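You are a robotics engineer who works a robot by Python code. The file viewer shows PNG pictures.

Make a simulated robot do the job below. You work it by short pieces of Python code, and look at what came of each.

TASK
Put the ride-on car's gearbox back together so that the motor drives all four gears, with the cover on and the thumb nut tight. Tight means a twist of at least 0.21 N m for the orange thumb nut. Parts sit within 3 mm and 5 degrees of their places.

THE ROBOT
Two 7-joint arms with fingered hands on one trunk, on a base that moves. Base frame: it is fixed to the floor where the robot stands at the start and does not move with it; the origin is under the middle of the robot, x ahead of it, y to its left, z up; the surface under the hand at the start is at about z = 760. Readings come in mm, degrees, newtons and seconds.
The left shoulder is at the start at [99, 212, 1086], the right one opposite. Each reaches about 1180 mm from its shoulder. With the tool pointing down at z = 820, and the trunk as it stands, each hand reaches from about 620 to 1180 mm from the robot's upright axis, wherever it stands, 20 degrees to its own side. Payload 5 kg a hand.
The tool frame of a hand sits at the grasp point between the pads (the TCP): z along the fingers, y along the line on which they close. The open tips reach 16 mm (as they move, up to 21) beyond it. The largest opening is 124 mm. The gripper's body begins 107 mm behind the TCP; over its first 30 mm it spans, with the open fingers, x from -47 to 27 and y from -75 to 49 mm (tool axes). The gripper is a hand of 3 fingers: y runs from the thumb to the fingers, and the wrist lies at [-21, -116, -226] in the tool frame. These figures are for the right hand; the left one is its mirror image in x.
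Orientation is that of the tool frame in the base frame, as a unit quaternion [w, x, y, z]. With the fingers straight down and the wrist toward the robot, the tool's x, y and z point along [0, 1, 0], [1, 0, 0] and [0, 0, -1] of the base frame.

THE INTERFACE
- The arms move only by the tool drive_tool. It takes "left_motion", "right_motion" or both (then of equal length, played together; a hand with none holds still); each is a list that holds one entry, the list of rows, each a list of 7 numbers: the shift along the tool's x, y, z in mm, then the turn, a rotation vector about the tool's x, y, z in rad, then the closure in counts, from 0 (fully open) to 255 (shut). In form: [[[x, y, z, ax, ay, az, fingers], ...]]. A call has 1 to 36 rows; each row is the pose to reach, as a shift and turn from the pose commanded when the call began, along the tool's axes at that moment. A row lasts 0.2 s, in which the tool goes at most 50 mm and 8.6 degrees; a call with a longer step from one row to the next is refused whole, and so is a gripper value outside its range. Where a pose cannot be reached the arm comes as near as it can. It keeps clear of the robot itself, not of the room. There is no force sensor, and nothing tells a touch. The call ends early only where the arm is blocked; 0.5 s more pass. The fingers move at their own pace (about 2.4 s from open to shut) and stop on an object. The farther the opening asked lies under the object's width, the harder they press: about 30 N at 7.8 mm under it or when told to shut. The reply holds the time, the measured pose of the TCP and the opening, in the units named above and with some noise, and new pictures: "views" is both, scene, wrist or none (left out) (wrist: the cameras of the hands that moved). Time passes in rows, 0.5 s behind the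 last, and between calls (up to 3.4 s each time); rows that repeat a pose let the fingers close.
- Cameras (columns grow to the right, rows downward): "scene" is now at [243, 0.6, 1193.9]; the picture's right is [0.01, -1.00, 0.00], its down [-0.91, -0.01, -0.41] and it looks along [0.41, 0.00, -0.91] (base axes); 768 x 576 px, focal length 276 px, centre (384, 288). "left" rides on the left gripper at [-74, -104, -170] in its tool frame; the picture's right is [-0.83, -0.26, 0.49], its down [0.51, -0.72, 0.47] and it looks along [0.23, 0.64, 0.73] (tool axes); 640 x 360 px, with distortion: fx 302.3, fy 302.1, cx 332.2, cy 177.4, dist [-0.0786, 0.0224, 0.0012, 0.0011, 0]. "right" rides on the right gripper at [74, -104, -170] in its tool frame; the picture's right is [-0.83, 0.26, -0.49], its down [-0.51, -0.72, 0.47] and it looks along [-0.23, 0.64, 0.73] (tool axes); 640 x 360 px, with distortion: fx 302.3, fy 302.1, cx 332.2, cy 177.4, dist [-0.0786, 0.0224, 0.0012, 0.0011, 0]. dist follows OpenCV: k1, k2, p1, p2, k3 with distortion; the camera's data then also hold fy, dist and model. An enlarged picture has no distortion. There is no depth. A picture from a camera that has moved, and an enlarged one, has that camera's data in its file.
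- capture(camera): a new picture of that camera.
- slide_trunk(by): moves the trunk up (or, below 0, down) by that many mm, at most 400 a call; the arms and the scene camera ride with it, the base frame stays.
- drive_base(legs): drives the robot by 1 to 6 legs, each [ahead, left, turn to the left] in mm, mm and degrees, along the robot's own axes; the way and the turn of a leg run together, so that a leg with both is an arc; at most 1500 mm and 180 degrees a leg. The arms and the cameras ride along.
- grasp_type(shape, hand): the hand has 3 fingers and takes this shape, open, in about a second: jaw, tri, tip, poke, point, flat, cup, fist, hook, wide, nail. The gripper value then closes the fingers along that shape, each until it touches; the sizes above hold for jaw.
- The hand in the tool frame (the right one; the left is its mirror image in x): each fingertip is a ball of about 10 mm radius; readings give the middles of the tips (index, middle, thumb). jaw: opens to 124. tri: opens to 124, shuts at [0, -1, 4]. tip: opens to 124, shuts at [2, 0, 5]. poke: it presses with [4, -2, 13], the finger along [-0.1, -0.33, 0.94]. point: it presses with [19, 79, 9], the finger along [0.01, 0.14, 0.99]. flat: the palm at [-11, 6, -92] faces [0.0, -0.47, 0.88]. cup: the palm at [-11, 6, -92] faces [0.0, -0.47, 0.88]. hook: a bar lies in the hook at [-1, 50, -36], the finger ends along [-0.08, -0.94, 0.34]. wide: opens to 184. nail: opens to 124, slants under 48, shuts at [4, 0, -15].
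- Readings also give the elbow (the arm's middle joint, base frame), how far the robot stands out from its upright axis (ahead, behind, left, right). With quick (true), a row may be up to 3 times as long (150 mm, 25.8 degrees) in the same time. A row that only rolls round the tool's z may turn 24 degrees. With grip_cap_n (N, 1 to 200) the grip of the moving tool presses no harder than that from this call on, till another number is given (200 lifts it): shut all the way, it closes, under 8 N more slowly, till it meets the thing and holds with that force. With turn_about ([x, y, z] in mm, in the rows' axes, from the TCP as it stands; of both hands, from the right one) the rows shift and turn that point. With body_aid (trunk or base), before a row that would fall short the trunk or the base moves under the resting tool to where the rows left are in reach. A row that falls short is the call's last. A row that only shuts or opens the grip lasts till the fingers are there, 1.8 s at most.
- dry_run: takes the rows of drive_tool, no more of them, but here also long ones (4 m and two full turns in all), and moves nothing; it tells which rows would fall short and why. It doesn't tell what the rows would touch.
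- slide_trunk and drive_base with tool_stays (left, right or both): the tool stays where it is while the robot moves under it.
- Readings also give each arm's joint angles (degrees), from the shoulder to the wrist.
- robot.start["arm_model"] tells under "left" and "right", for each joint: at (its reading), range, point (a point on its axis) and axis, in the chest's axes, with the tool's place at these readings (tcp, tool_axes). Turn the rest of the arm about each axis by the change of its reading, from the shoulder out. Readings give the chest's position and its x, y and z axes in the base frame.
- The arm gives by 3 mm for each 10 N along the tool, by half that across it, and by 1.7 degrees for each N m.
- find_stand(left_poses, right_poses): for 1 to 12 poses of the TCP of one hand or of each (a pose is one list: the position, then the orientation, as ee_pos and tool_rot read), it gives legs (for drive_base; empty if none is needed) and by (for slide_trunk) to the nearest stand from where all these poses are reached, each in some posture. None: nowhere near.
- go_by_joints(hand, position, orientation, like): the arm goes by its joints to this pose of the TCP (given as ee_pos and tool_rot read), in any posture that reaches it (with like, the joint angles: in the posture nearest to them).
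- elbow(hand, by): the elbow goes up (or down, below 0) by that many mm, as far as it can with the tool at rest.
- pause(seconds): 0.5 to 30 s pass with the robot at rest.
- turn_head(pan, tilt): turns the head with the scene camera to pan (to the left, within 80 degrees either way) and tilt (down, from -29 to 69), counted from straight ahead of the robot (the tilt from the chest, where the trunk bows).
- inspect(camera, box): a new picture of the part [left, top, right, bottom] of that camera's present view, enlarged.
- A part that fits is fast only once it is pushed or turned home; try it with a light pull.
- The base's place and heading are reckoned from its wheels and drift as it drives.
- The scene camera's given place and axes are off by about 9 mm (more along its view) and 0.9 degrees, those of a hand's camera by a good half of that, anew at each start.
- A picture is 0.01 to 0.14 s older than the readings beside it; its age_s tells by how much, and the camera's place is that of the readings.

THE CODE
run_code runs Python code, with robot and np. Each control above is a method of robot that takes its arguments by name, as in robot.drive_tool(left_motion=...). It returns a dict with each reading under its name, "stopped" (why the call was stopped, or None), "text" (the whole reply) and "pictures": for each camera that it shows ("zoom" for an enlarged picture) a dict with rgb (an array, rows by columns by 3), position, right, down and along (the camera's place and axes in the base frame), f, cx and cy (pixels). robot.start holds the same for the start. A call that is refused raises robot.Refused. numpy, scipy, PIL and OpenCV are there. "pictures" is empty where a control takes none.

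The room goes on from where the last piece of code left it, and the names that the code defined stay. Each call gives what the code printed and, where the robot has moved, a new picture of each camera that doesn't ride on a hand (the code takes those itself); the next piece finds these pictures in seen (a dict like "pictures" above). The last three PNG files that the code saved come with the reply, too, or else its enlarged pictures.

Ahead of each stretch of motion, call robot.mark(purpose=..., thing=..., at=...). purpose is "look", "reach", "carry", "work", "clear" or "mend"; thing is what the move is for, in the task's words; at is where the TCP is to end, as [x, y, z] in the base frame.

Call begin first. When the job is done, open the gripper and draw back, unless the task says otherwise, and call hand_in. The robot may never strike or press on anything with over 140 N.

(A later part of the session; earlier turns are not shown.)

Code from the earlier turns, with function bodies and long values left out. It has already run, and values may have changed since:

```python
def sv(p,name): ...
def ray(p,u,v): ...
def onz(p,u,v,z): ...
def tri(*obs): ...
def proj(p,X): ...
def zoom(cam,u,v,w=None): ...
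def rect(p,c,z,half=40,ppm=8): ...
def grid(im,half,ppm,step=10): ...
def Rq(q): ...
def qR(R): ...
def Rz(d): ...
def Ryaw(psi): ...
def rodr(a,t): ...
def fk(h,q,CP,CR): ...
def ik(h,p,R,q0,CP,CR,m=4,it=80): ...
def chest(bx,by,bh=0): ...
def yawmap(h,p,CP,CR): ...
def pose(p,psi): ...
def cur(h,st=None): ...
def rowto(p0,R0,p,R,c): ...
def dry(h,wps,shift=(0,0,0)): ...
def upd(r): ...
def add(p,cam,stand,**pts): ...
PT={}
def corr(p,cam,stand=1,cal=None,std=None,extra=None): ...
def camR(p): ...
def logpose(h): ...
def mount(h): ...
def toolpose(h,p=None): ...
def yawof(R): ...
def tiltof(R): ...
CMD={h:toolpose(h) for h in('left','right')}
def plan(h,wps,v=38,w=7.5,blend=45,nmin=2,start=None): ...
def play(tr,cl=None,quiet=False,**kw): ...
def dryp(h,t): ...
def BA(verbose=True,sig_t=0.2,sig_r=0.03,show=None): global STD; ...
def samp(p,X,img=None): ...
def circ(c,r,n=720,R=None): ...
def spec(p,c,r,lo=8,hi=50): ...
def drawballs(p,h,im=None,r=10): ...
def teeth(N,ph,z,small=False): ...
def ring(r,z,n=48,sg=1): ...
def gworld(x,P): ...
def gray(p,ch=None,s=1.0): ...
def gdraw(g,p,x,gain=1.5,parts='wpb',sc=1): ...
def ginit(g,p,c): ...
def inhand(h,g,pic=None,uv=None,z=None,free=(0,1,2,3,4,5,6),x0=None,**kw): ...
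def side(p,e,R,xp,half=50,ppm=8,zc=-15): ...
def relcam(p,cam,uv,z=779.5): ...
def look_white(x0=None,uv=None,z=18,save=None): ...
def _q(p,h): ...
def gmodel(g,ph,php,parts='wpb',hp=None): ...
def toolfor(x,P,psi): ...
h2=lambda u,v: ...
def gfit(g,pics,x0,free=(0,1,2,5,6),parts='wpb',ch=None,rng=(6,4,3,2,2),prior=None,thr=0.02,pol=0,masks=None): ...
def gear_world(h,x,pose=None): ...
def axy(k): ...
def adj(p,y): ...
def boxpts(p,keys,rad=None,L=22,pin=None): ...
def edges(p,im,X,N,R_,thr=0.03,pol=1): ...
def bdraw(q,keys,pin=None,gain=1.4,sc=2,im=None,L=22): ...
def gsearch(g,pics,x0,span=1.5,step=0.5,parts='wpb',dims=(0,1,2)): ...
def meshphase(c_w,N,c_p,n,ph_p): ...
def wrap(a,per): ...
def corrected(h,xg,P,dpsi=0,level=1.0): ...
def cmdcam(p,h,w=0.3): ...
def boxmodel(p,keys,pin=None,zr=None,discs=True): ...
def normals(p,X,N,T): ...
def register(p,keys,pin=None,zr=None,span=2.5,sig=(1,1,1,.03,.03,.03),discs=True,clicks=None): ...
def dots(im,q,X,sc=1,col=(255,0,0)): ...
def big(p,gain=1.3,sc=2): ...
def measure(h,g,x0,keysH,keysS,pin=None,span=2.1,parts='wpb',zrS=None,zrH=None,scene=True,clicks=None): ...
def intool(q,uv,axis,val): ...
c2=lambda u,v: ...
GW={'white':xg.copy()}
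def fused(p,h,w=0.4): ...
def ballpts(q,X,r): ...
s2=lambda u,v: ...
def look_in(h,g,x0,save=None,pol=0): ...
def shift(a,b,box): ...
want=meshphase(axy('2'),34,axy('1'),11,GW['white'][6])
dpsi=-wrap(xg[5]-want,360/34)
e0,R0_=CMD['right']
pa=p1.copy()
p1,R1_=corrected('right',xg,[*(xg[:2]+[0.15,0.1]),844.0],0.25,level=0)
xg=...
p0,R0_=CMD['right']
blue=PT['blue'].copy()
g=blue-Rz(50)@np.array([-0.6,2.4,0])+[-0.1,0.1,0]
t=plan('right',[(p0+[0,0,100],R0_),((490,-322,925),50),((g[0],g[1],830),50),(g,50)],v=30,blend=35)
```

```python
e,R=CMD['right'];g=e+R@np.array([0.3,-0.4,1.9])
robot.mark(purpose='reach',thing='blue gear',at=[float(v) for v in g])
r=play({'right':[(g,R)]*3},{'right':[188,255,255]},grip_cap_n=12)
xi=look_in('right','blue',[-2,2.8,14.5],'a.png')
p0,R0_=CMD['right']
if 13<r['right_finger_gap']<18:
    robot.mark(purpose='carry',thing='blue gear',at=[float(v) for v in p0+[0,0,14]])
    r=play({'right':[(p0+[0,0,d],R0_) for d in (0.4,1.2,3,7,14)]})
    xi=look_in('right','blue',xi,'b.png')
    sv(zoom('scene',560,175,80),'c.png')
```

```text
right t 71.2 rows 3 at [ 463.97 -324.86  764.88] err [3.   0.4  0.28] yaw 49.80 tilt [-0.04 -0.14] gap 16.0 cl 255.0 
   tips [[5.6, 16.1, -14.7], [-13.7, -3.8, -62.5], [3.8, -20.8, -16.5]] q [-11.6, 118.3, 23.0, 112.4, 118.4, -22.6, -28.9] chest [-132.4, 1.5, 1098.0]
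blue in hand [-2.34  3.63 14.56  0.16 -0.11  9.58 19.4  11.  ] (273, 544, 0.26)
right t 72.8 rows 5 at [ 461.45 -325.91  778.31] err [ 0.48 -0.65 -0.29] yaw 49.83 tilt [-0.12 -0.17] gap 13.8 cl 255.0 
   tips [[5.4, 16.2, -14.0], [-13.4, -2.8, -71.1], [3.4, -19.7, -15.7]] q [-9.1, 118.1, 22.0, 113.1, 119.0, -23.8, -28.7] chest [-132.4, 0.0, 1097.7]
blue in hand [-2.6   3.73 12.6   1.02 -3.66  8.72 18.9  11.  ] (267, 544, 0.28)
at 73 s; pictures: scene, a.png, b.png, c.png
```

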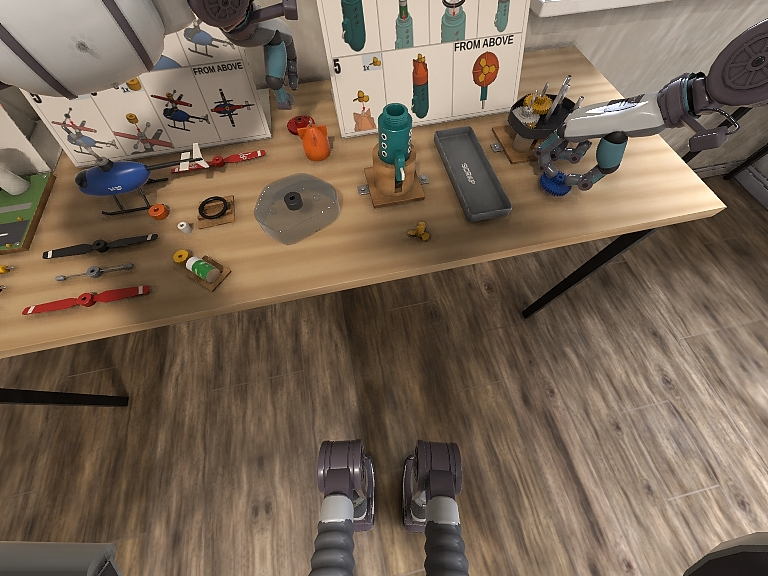

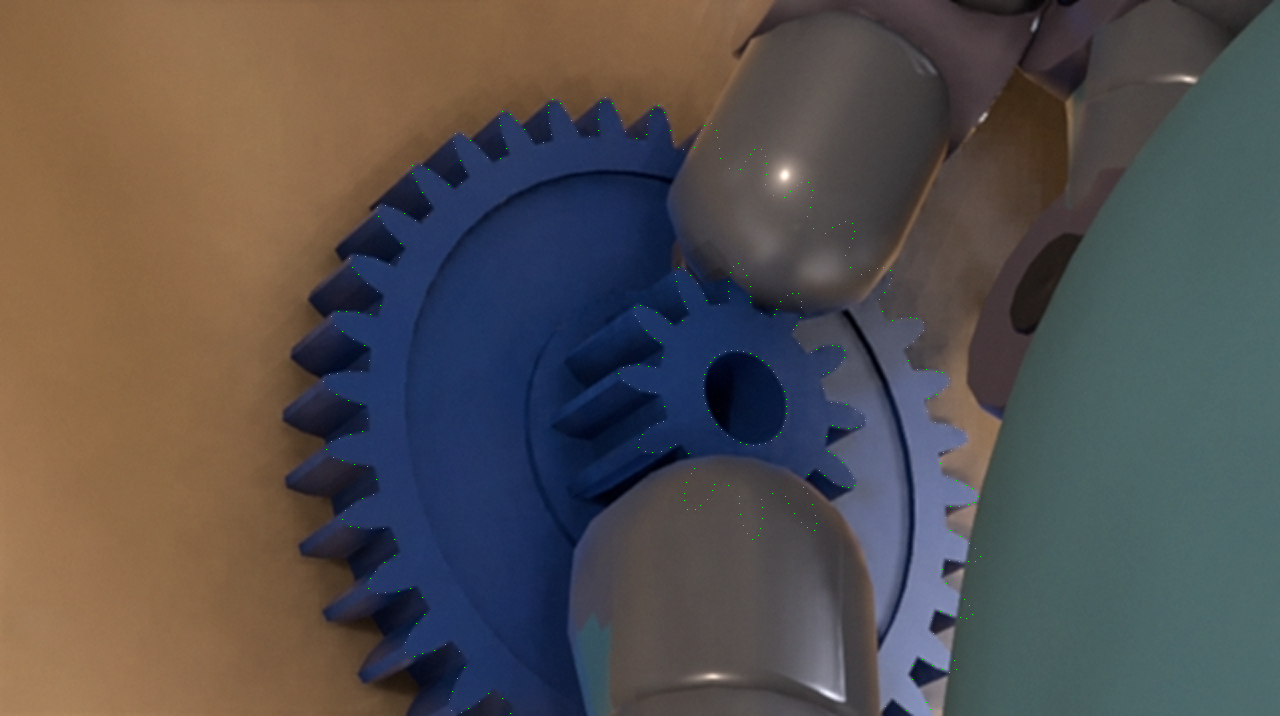

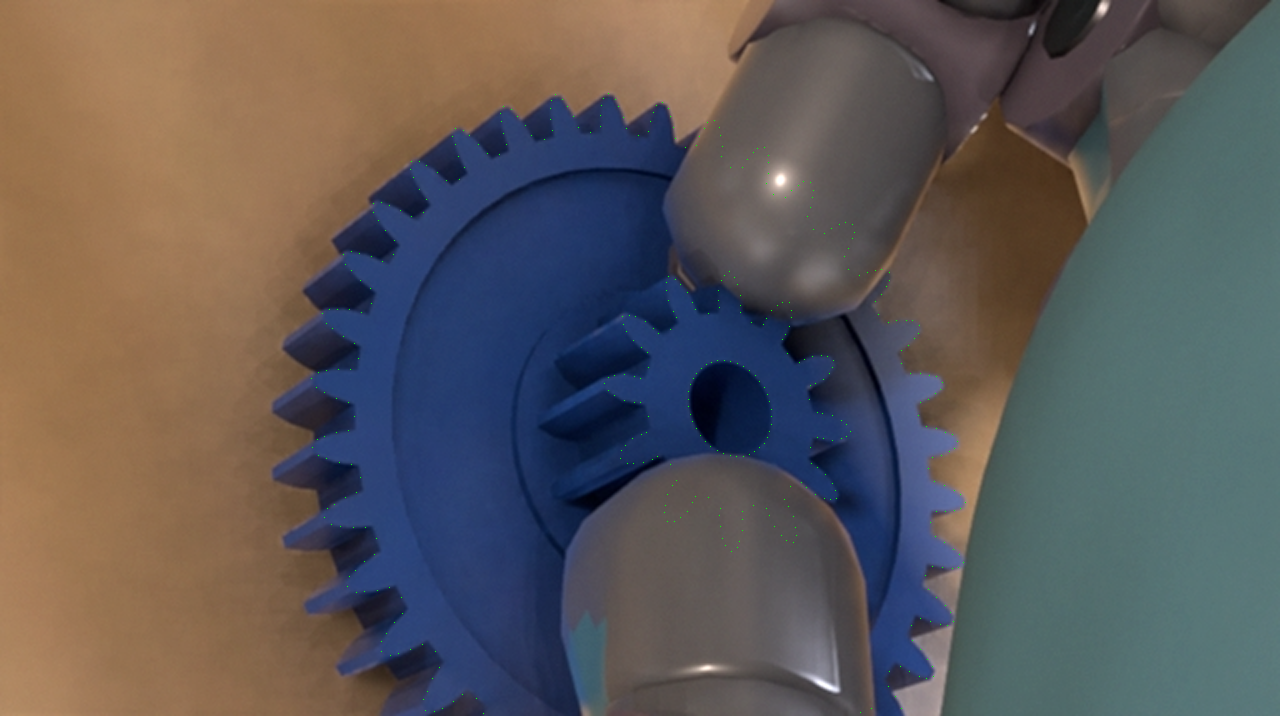

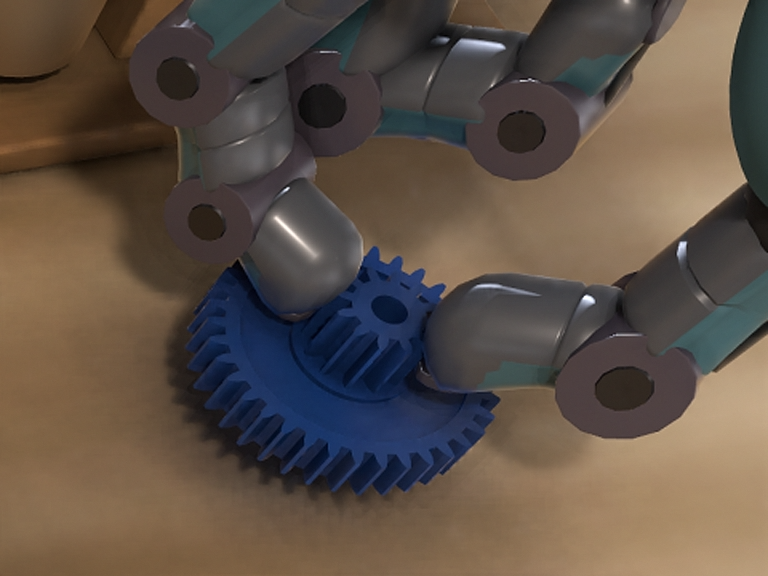

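```python
p0,R0_=CMD['right'];g2=p0+[0,0,-11.0];g3=p0+[0,0,-15.8]+R0_@np.array([0.2,-0.8,0])
robot.mark(purpose='mend',thing='blue gear',at=[float(v) for v in g3])
r=play({'right':[(p0+[0,0,-4],R0_),(p0+[0,0,-8.5],R0_),(g2,R0_),(g2,R0_),((g2+g3)/2,R0_),(g3,R0_)]},{'right':[255,255,255,200,200,200]})
xi=look_in('right','blue',[-1.5,3.2,16.5],'a.png')
sv(zoom('scene',558,180,64),'b.png')
```

```text
right t 75.0 rows 6 at [ 463.49 -326.5   763.5 ] err [ 3.19 -0.75  0.7 ] yaw 49.88 tilt [-0.02 -0.18] gap 27.4 cl 200.0 
   tips [[4.2, 22.8, -15.1], [-13.4, -3.5, -57.7], [2.9, -24.8, -17.1]] q [-11.2, 118.2, 22.4, 112.6, 118.6, -22.4, -29.2] chest [-132.2, 0.4, 1097.7]
blue in hand [-2.    3.7  15.77  0.15 -0.3   8.41 18.35 11.  ] (289, 544, 0.27)
at 75 s; pictures: scene, a.png, b.png
```

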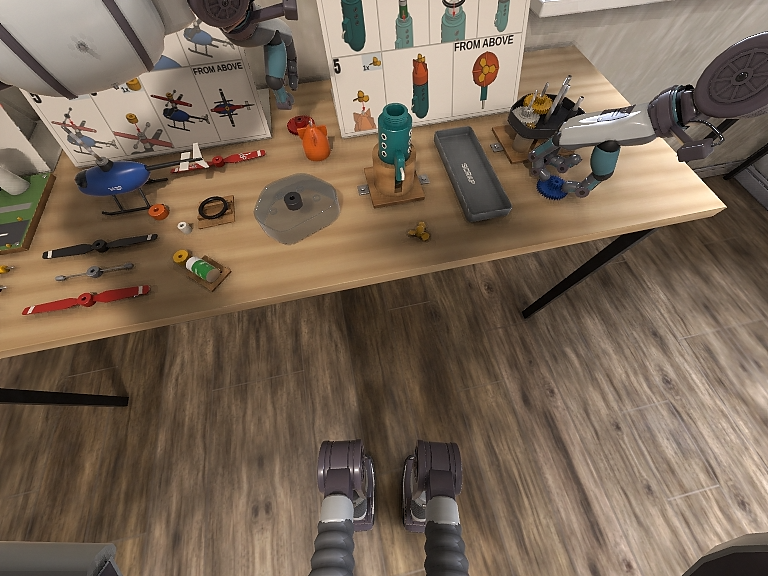

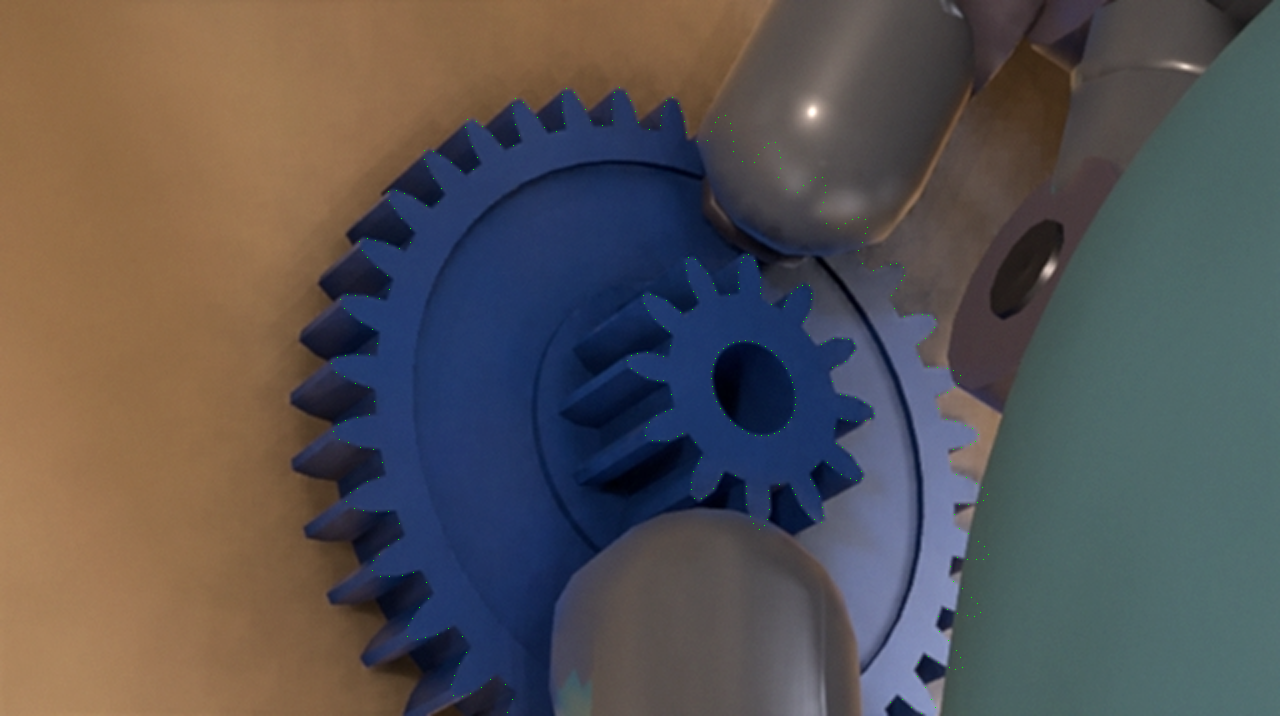

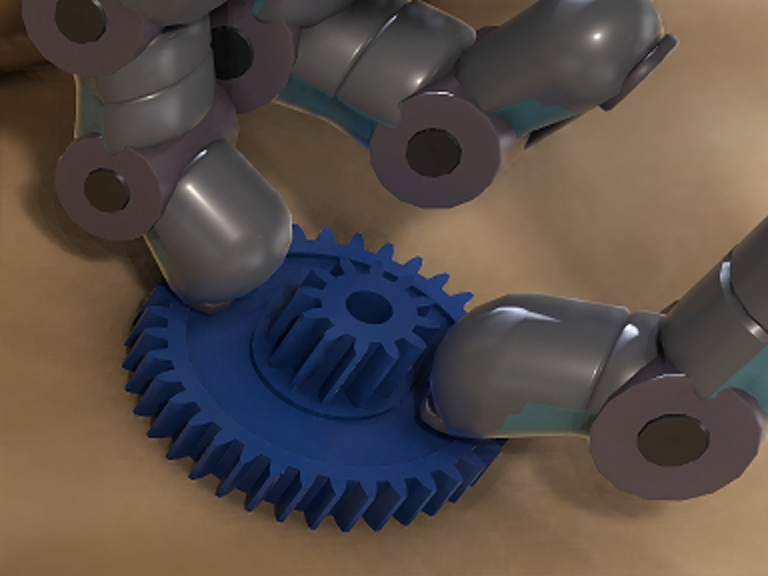

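```python
e,R=CMD['right'];g=e+[0,0,0.7]
r=play({'right':[(g,R)]*2},{'right':[255,255]},grip_cap_n=20)
r=upd(robot.pause(seconds=0.5));print(r['right_finger_gap'],r['right_fingertips'])
xi=look_in('right','blue',[-2.5,3.6,15],'a.png')
p0,R0_=CMD['right']
if 10<r['right_finger_gap']<19:
    robot.mark(purpose='carry',thing='blue gear',at=[float(v) for v in p0+[0,0,15]])
    r=play({'right':[(p0+[0,0,d],R0_) for d in (1,2,4,8,15)]})
    xi=look_in('right','blue',xi,'b.png')
    sv(zoom('scene',560,175,64),'c.png')
```

```text
right t 76.2 rows 2 at [ 461.5  -326.92  761.9 ] err [ 1.19 -1.18 -1.6 ] yaw 49.76 tilt [-0.16 -0.21] gap 18.3 cl 255.0 
   tips [[4.9, 17.0, -15.1], [-12.9, -4.9, -60.4], [2.8, -20.1, -18.2]] q [-11.0, 118.2, 22.2, 112.8, 118.4, -22.4, -29.0] chest [-132.2, 0.1, 1097.7]
15.7 [[5.0, 15.9, -14.9], [-13.1, -3.9, -66.8], [3.2, -20.4, -17.1]]
blue in hand [-1.79  3.49 15.52  0.22  0.17  9.89 19.65 11.  ] (264, 544, 0.26)
right t 78.2 rows 5 at [ 460.29 -326.28  777.4 ] err [-0.01 -0.53 -1.1 ] yaw 49.86 tilt [-0.14 -0.31] gap 15.5 cl 255.0 
   tips [[5.3, 16.8, -14.4], [-13.4, -3.0, -70.9], [3.2, -20.4, -17.1]] q [-9.2, 117.8, 22.2, 113.2, 118.5, -23.9, -28.4] chest [-132.3, 0.2, 1097.7]
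blue in hand [-1.38  3.45 15.38  0.74  1.23  9.27 19.21 11.  ] (263, 544, 0.27)
at 78 s; pictures: scene, a.png, b.png, c.png
```

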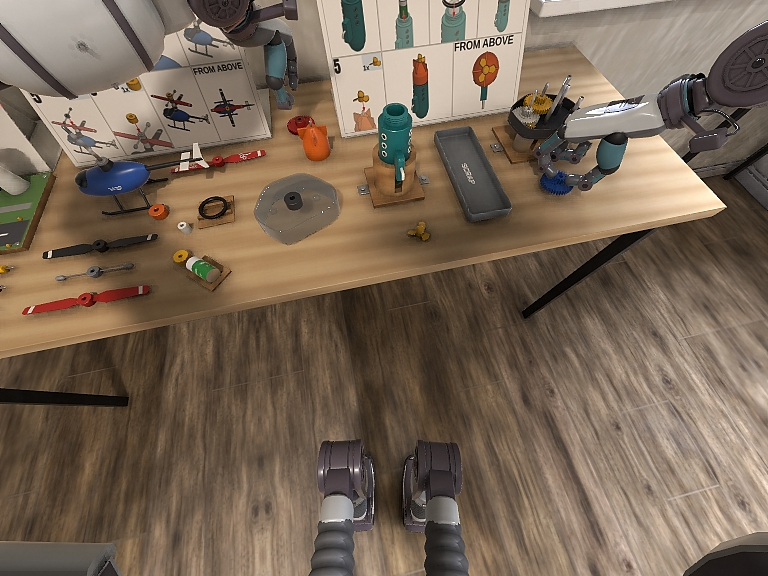

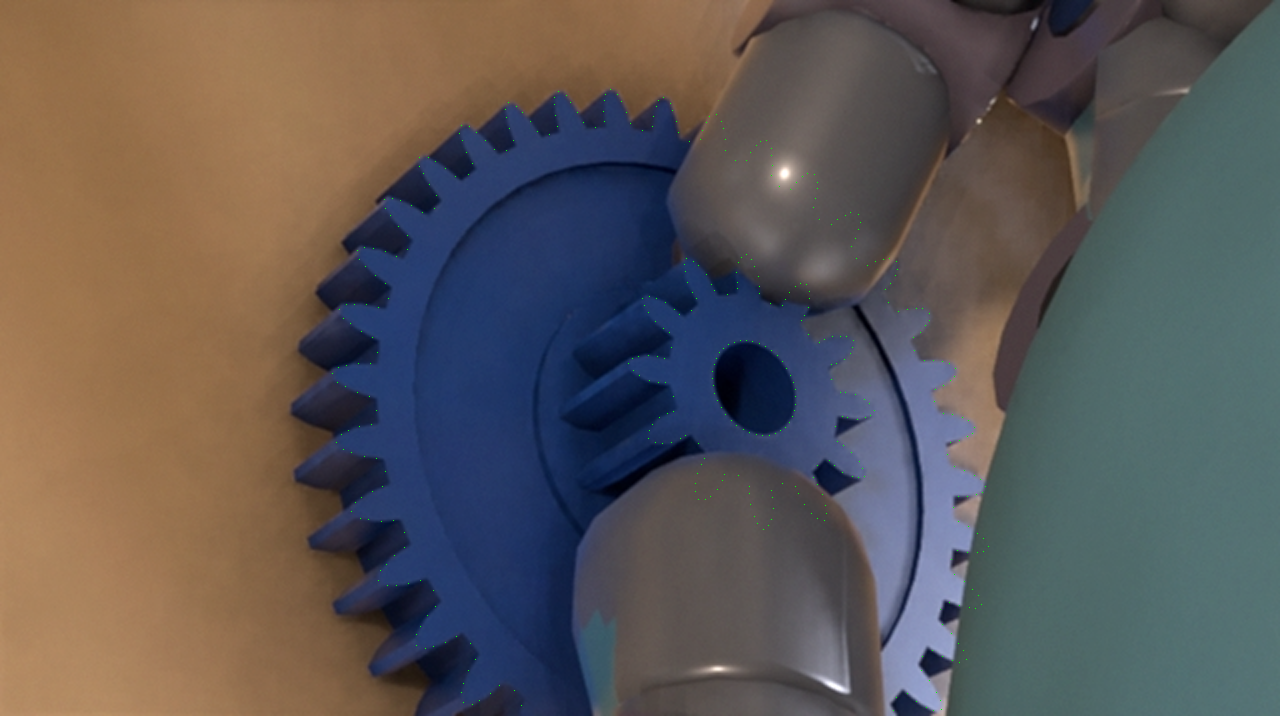

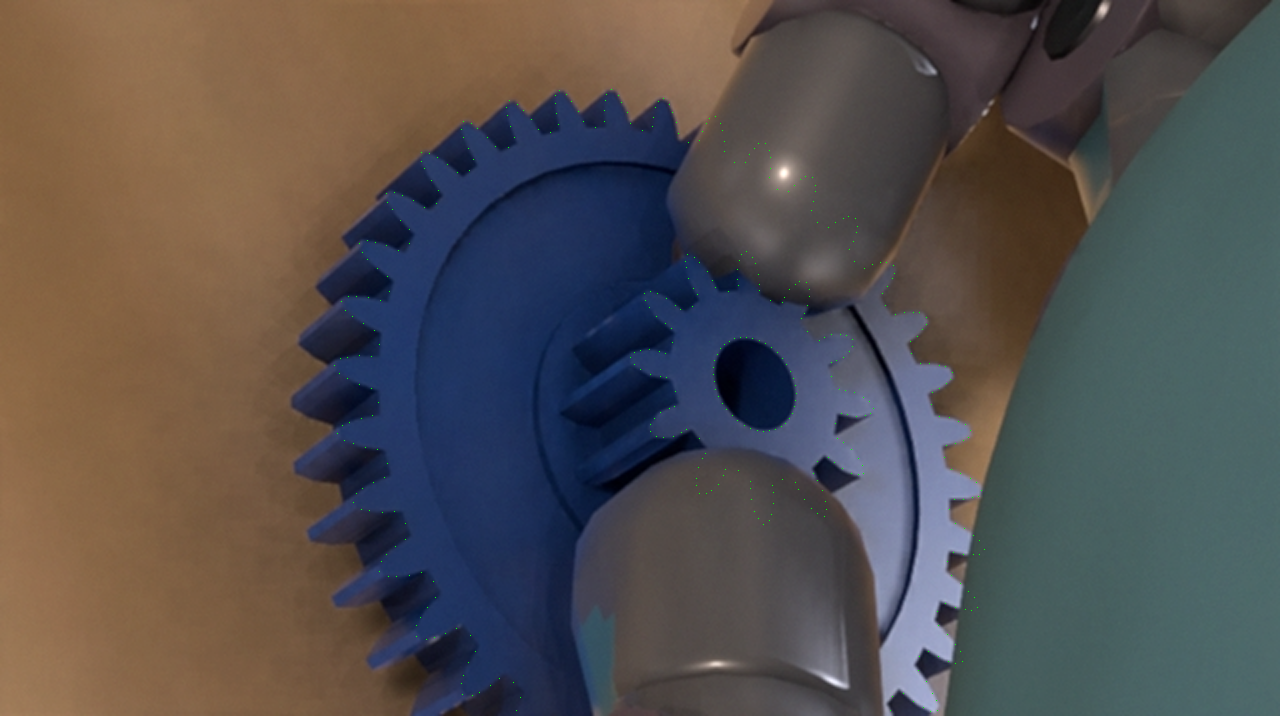

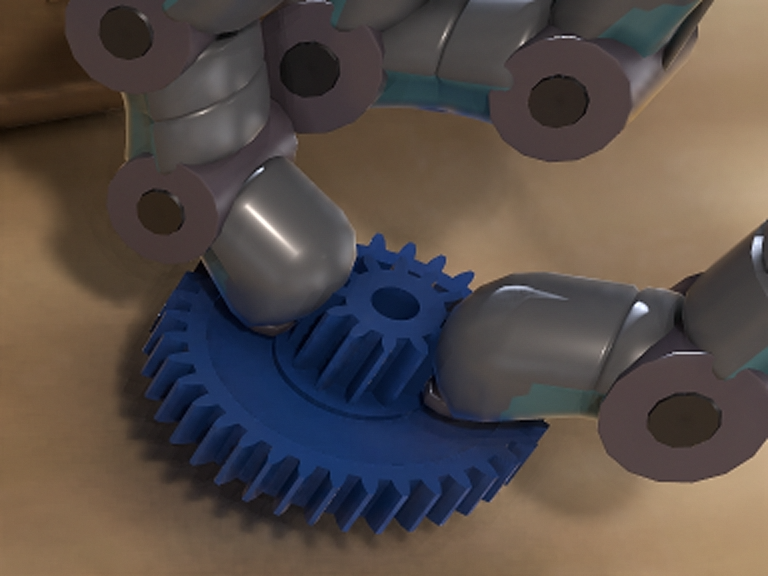

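```python
Bs2=corr(zoom('scene',548,105,128),'scene');ys,i2,Xs=register(Bs2,['1','2','stud'],None,{'1':(864,845),'2':(864,848)},span=1.5)
xy_,i=gfit('yellow',[adj(Bs2,ys)],GW['yellow'],free=(0,1,5,6));print('yellow now',xy_,i)
want=meshphase(axy('3'),36,axy('2'),12,GW['yellow'][6]);psi=50+wrap(want-xi[5]-50,10);print(want,psi)
pT,RT=toolfor(xi,[*axy('3'),892.5],psi);p0,R0_=CMD['right']
t=plan('right',[((p0[0]+3,p0[1]-2,930),R0_),((pT[0],pT[1],935),RT),(pT,RT)],v=28,blend=45)
if dryp('right',t):
    robot.mark(purpose='carry',thing='blue gear',at=[float(v) for v in pT])
    r=play({'right':t})
    xi=look_in('right','blue',xi)
    x0=gear_world('right',xi)
    xg=measure('right','blue',x0,['1','2','stud'],['1','2','3','4','stud'],None,zrS={'1':(865,845),'2':(865,848),'3':(855,838)},zrH={'1':(865,845),'2':(865,848)})
    print('off',xg[:2]-axy('3'),'phase',wrap(xg[5]-want,10))
```

```text
yellow now [ 623.02 -300.95  842.23    0.04   -0.07   53.16   67.19   11.  ] (376, 524, 0.25)
8.471813061958088 49.20342527855583
dry 16 every row is in reach
right t 82.0 rows 16 at [ 620.4  -341.75  876.29] err [ 0.73 -1.8  -0.9 ] yaw 49.48 tilt [1.39 0.31] gap 15.4 cl 255.0 
   tips [[5.3, 16.8, -14.4], [-13.4, -3.0, -70.9], [3.0, -18.3, -16.8]] q [-19.0, 127.5, 39.1, 88.3, 138.4, -37.7, -43.3] chest [-132.5, 0.8, 1096.5]
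blue in hand [-1.23  3.3  15.07  1.19  1.63  9.29 18.96 11.  ] (242, 544, 0.28)
reg hand [-0.28 -1.53  0.72  0.    0.    0.01] {'1': '32/40', '2': '20/34', 'stud': '40/52', 'dstud': '16/24'}
reg scene [-0.05 -0.27 -0.34  0.01 -0.   -0.  ] {'1': '37/40', '2': '33/34', '3': '14/34', '4': '33/36', 'd4': '21/24', 'stud': '50/52', 'dstud': '22/24'}
joint [ 616.07 -340.76  892.45   -0.15    0.5    58.77   68.4    11.  ] (466, 1088, 0.27)
hand  [ 616.02 -340.79  892.44   -0.05    0.5    58.75   68.28   11.  ] (179, 544, 0.32)
off [ 0.28 -1.89] phase 0.2953351227057084
at 82 s; pictures: scene, a.png, b.png, c.png
```

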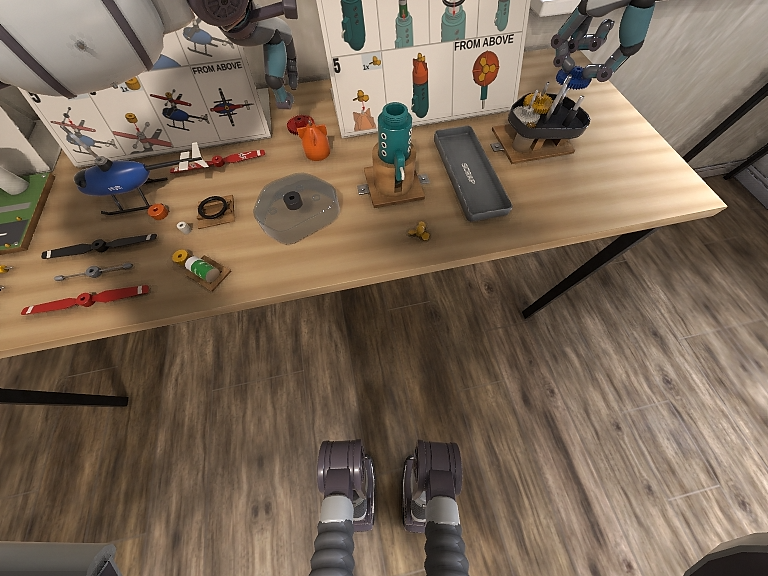

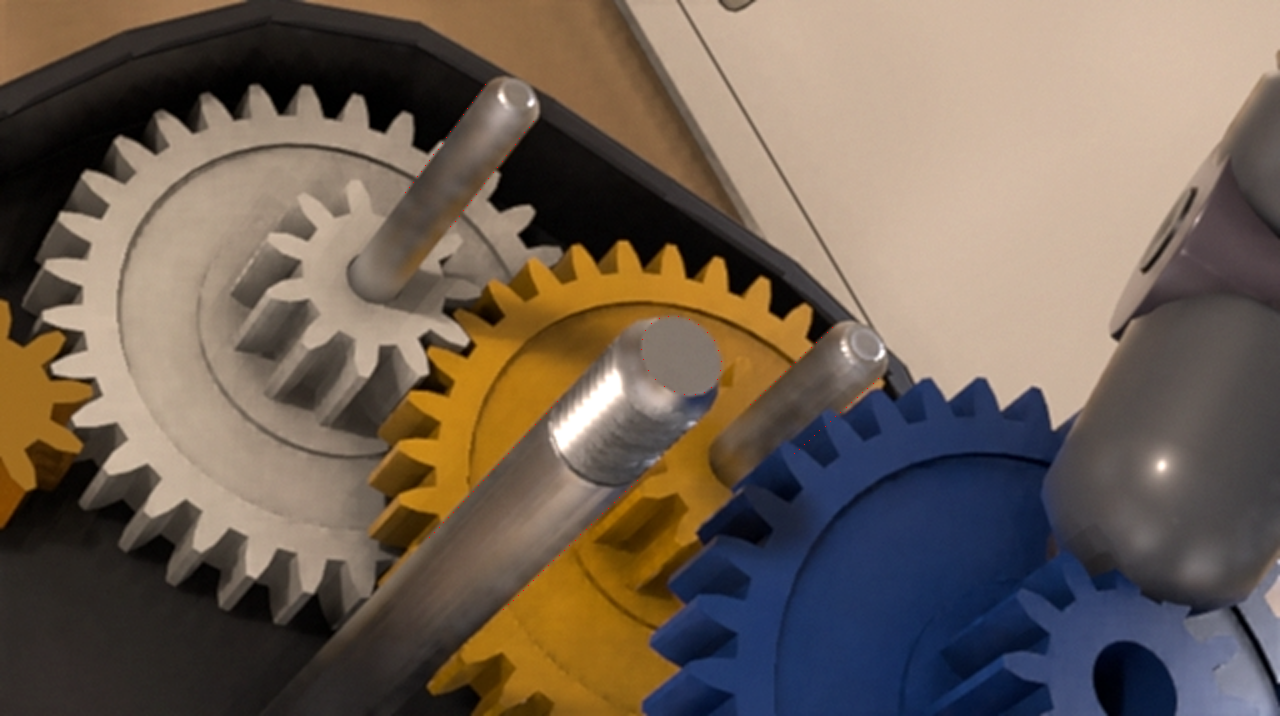

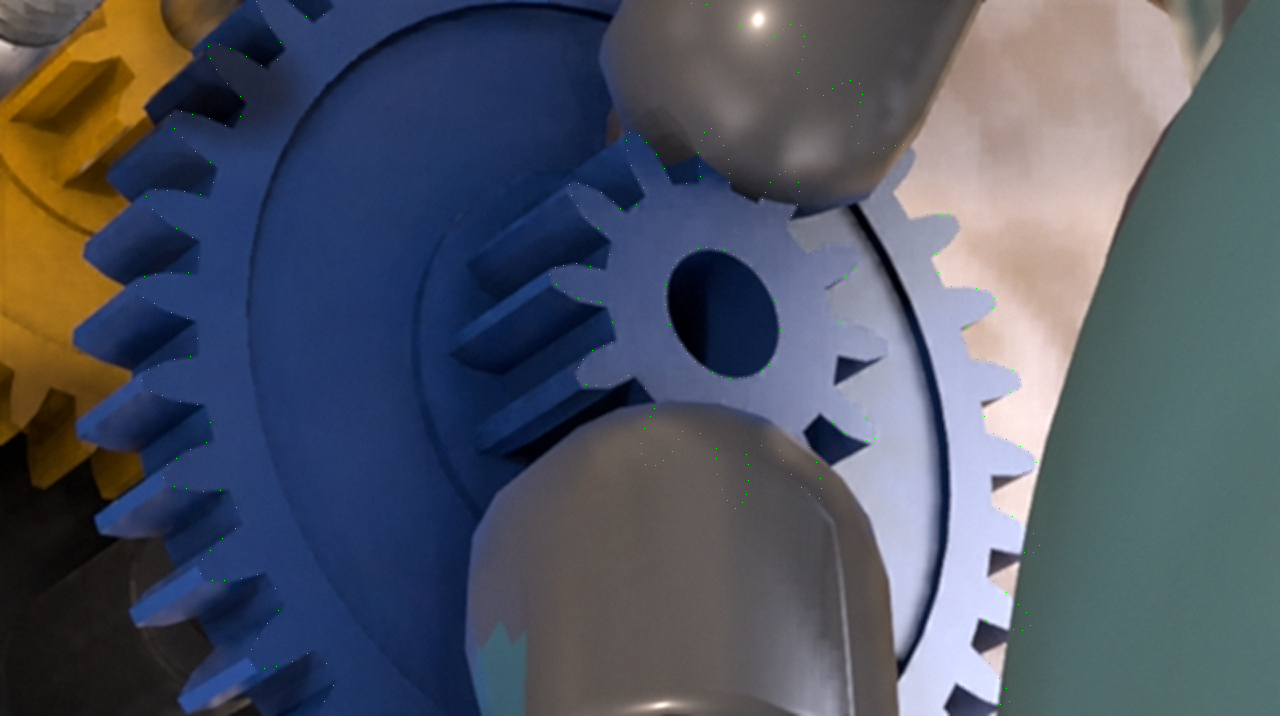

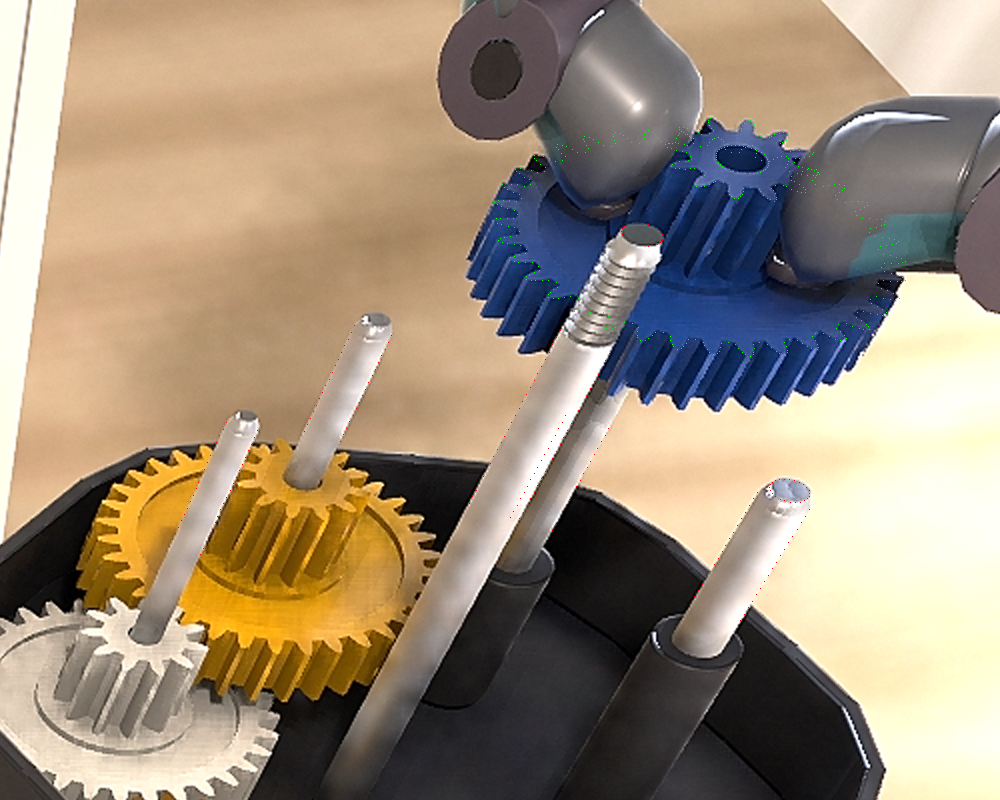

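```python
dpsi=-wrap(xg[5]-want,10)
p1,R1_=corrected('right',xg,[*axy('3'),889.0],dpsi);p2=p1-[0,0,7.5]
robot.mark(purpose='carry',thing='blue gear',at=[float(v) for v in p2])
r=play({'right':[(p1+[0,0,1.5],R1_),(p1,R1_),(p1-[0,0,2],R1_),(p1-[0,0,4.5],R1_),(p2,R1_)]})
def mB(z,x): return measure('right','blue',[*axy('3'),z,0,0,x[5],x[6],11],['1','2','stud'],['1','2','4','stud'],None,zrS={'1':(865,845),'2':(865,848),'stud':(880,845)},zrH={'1':(865,845),'2':(865,852)})
xg=mB(881.5,xg+[0,0,0,0,0,dpsi,dpsi,0])
print('off',xg[:2]-axy('3'),'phase',wrap(xg[5]-want,10))
```

```text
right t 83.2 rows 5 at [ 619.47 -339.73  867.2 ] err [-0.05 -1.68  0.92] yaw 48.99 tilt [1.86 0.32] gap 15.4 cl 255.0 
   tips [[5.3, 16.8, -14.4], [-13.4, -3.0, -70.9], [1.7, -18.9, -17.3]] q [-19.4, 127.5, 38.7, 89.1, 137.7, -35.8, -42.6] chest [-132.9, 0.5, 1096.6]
reg hand [ 0.02 -0.1   2.68 -0.   -0.    0.  ] {'1': '36/40', '2': '14/26', 'stud': '39/52', 'dstud': '16/24'}
reg scene [ 0.13  0.05 -0.47  0.   -0.   -0.  ] {'1': '38/40', '2': '33/34', '4': '33/36', 'd4': '21/24', 'stud': '69/70'}
joint [ 615.82 -337.89  883.93   -1.12   -0.64   58.55   68.35   11.  ] (475, 1088, 0.31)
hand  [ 615.76 -337.89  883.97   -1.23   -0.62   58.54   68.17   11.  ] (188, 544, 0.27)
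off [0.04 0.98] phase 0.07921405691131156
at 83 s; pictures: scene, a.png, b.png, c.png
```

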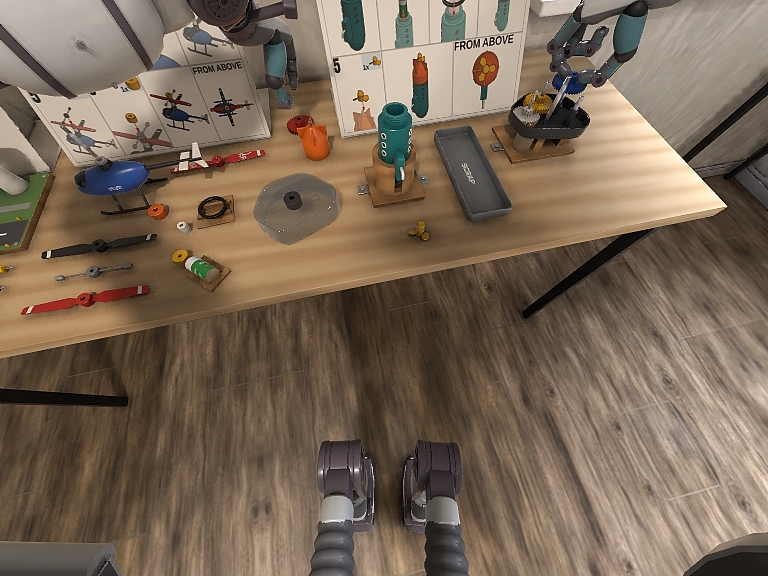

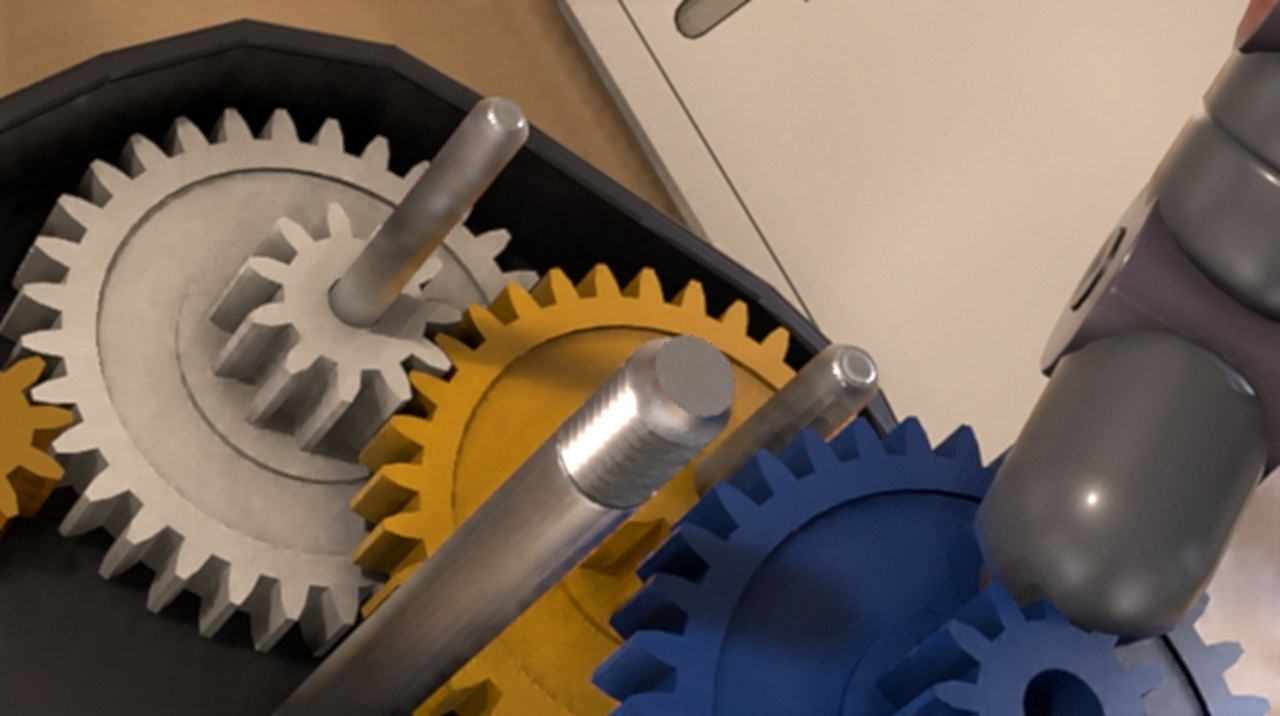

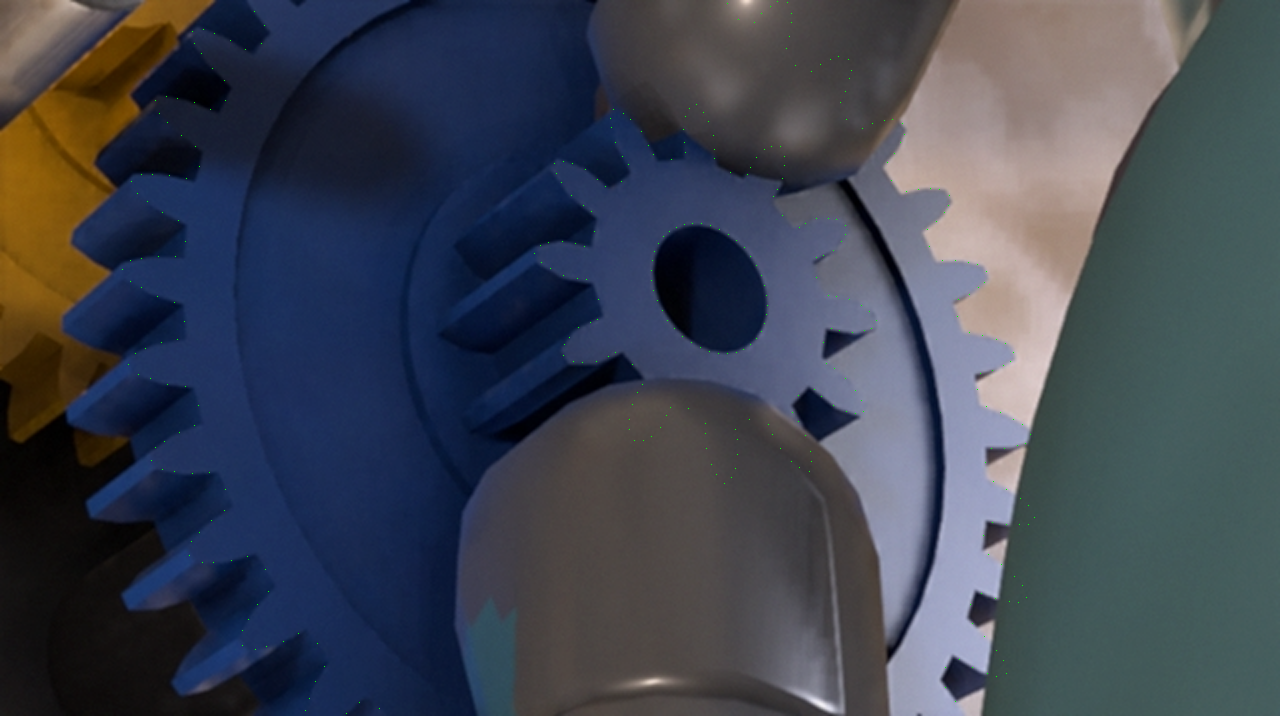

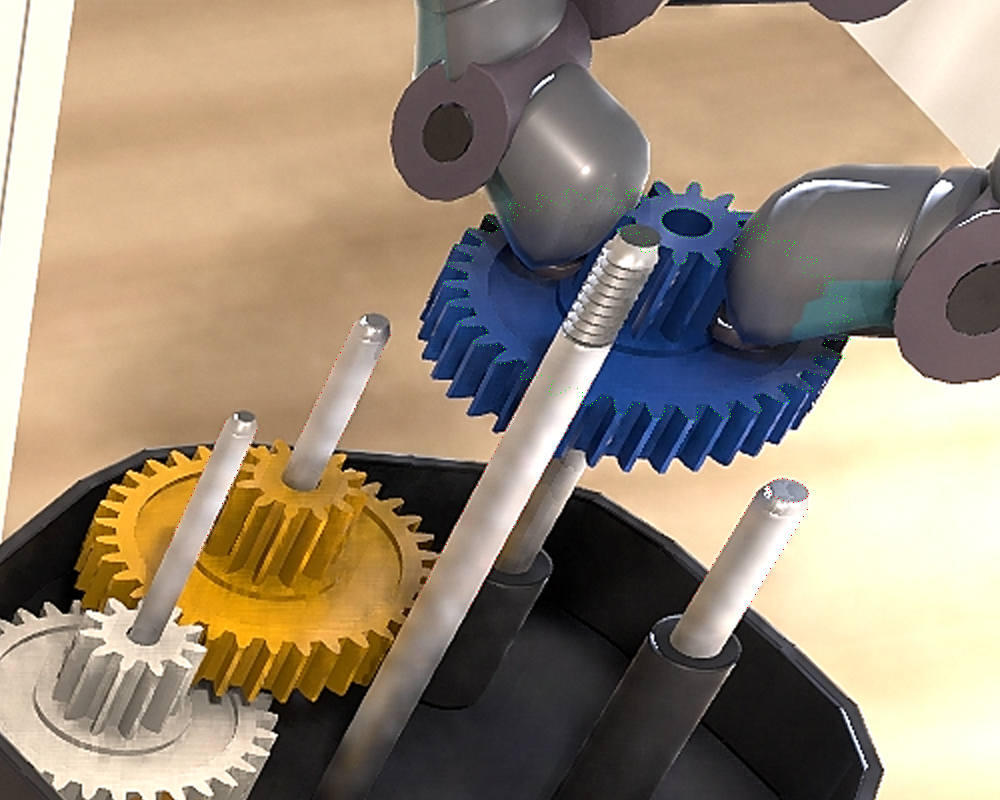

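```python
e,R=CMD['right'];p1=e+[-0.1,-0.9,0.3]
robot.mark(purpose='carry',thing='blue gear',at=[float(v) for v in p1-[0,0,4]])
r=play({'right':[(p1,R),(p1-[0,0,0.8],R),(p1-[0,0,2.2],R),(p1-[0,0,4],R)]})
xg=mB(878.5,xg)
print('off',xg[:2]-axy('3'),'phase',wrap(xg[5]-want,10))
```

```text
right t 84.3 rows 4 at [ 618.99 -339.43  863.19] err [-0.43 -0.49  0.62] yaw 49.04 tilt [1.91 0.31] gap 15.4 cl 255.0 
   tips [[5.3, 16.8, -14.4], [-13.4, -3.0, -70.9], [1.7, -18.9, -17.3]] q [-19.7, 127.3, 38.7, 89.2, 137.6, -35.5, -42.8] chest [-132.2, 0.6, 1096.5]
reg hand [-0.6  -0.34  1.61 -0.    0.    0.01] {'1': '37/40', '2': '19/26', 'stud': '39/52', 'dstud': '17/24'}
reg scene [-0.1   0.06 -0.4   0.   -0.   -0.  ] {'1': '38/40', '2': '33/34', '4': '33/36', 'd4': '22/24', 'stud': '70/70'}
joint [ 615.33 -338.53  878.65   -1.39   -1.25   58.84   68.54   11.  ] (494, 1088, 0.27)
hand  [ 614.95 -338.65  879.12   -1.29   -1.21   58.88   68.5    11.  ] (194, 544, 0.28)
off [-0.46  0.34] phase 0.3685872866295057
at 84 s; pictures: scene, a.png, b.png, c.png
```

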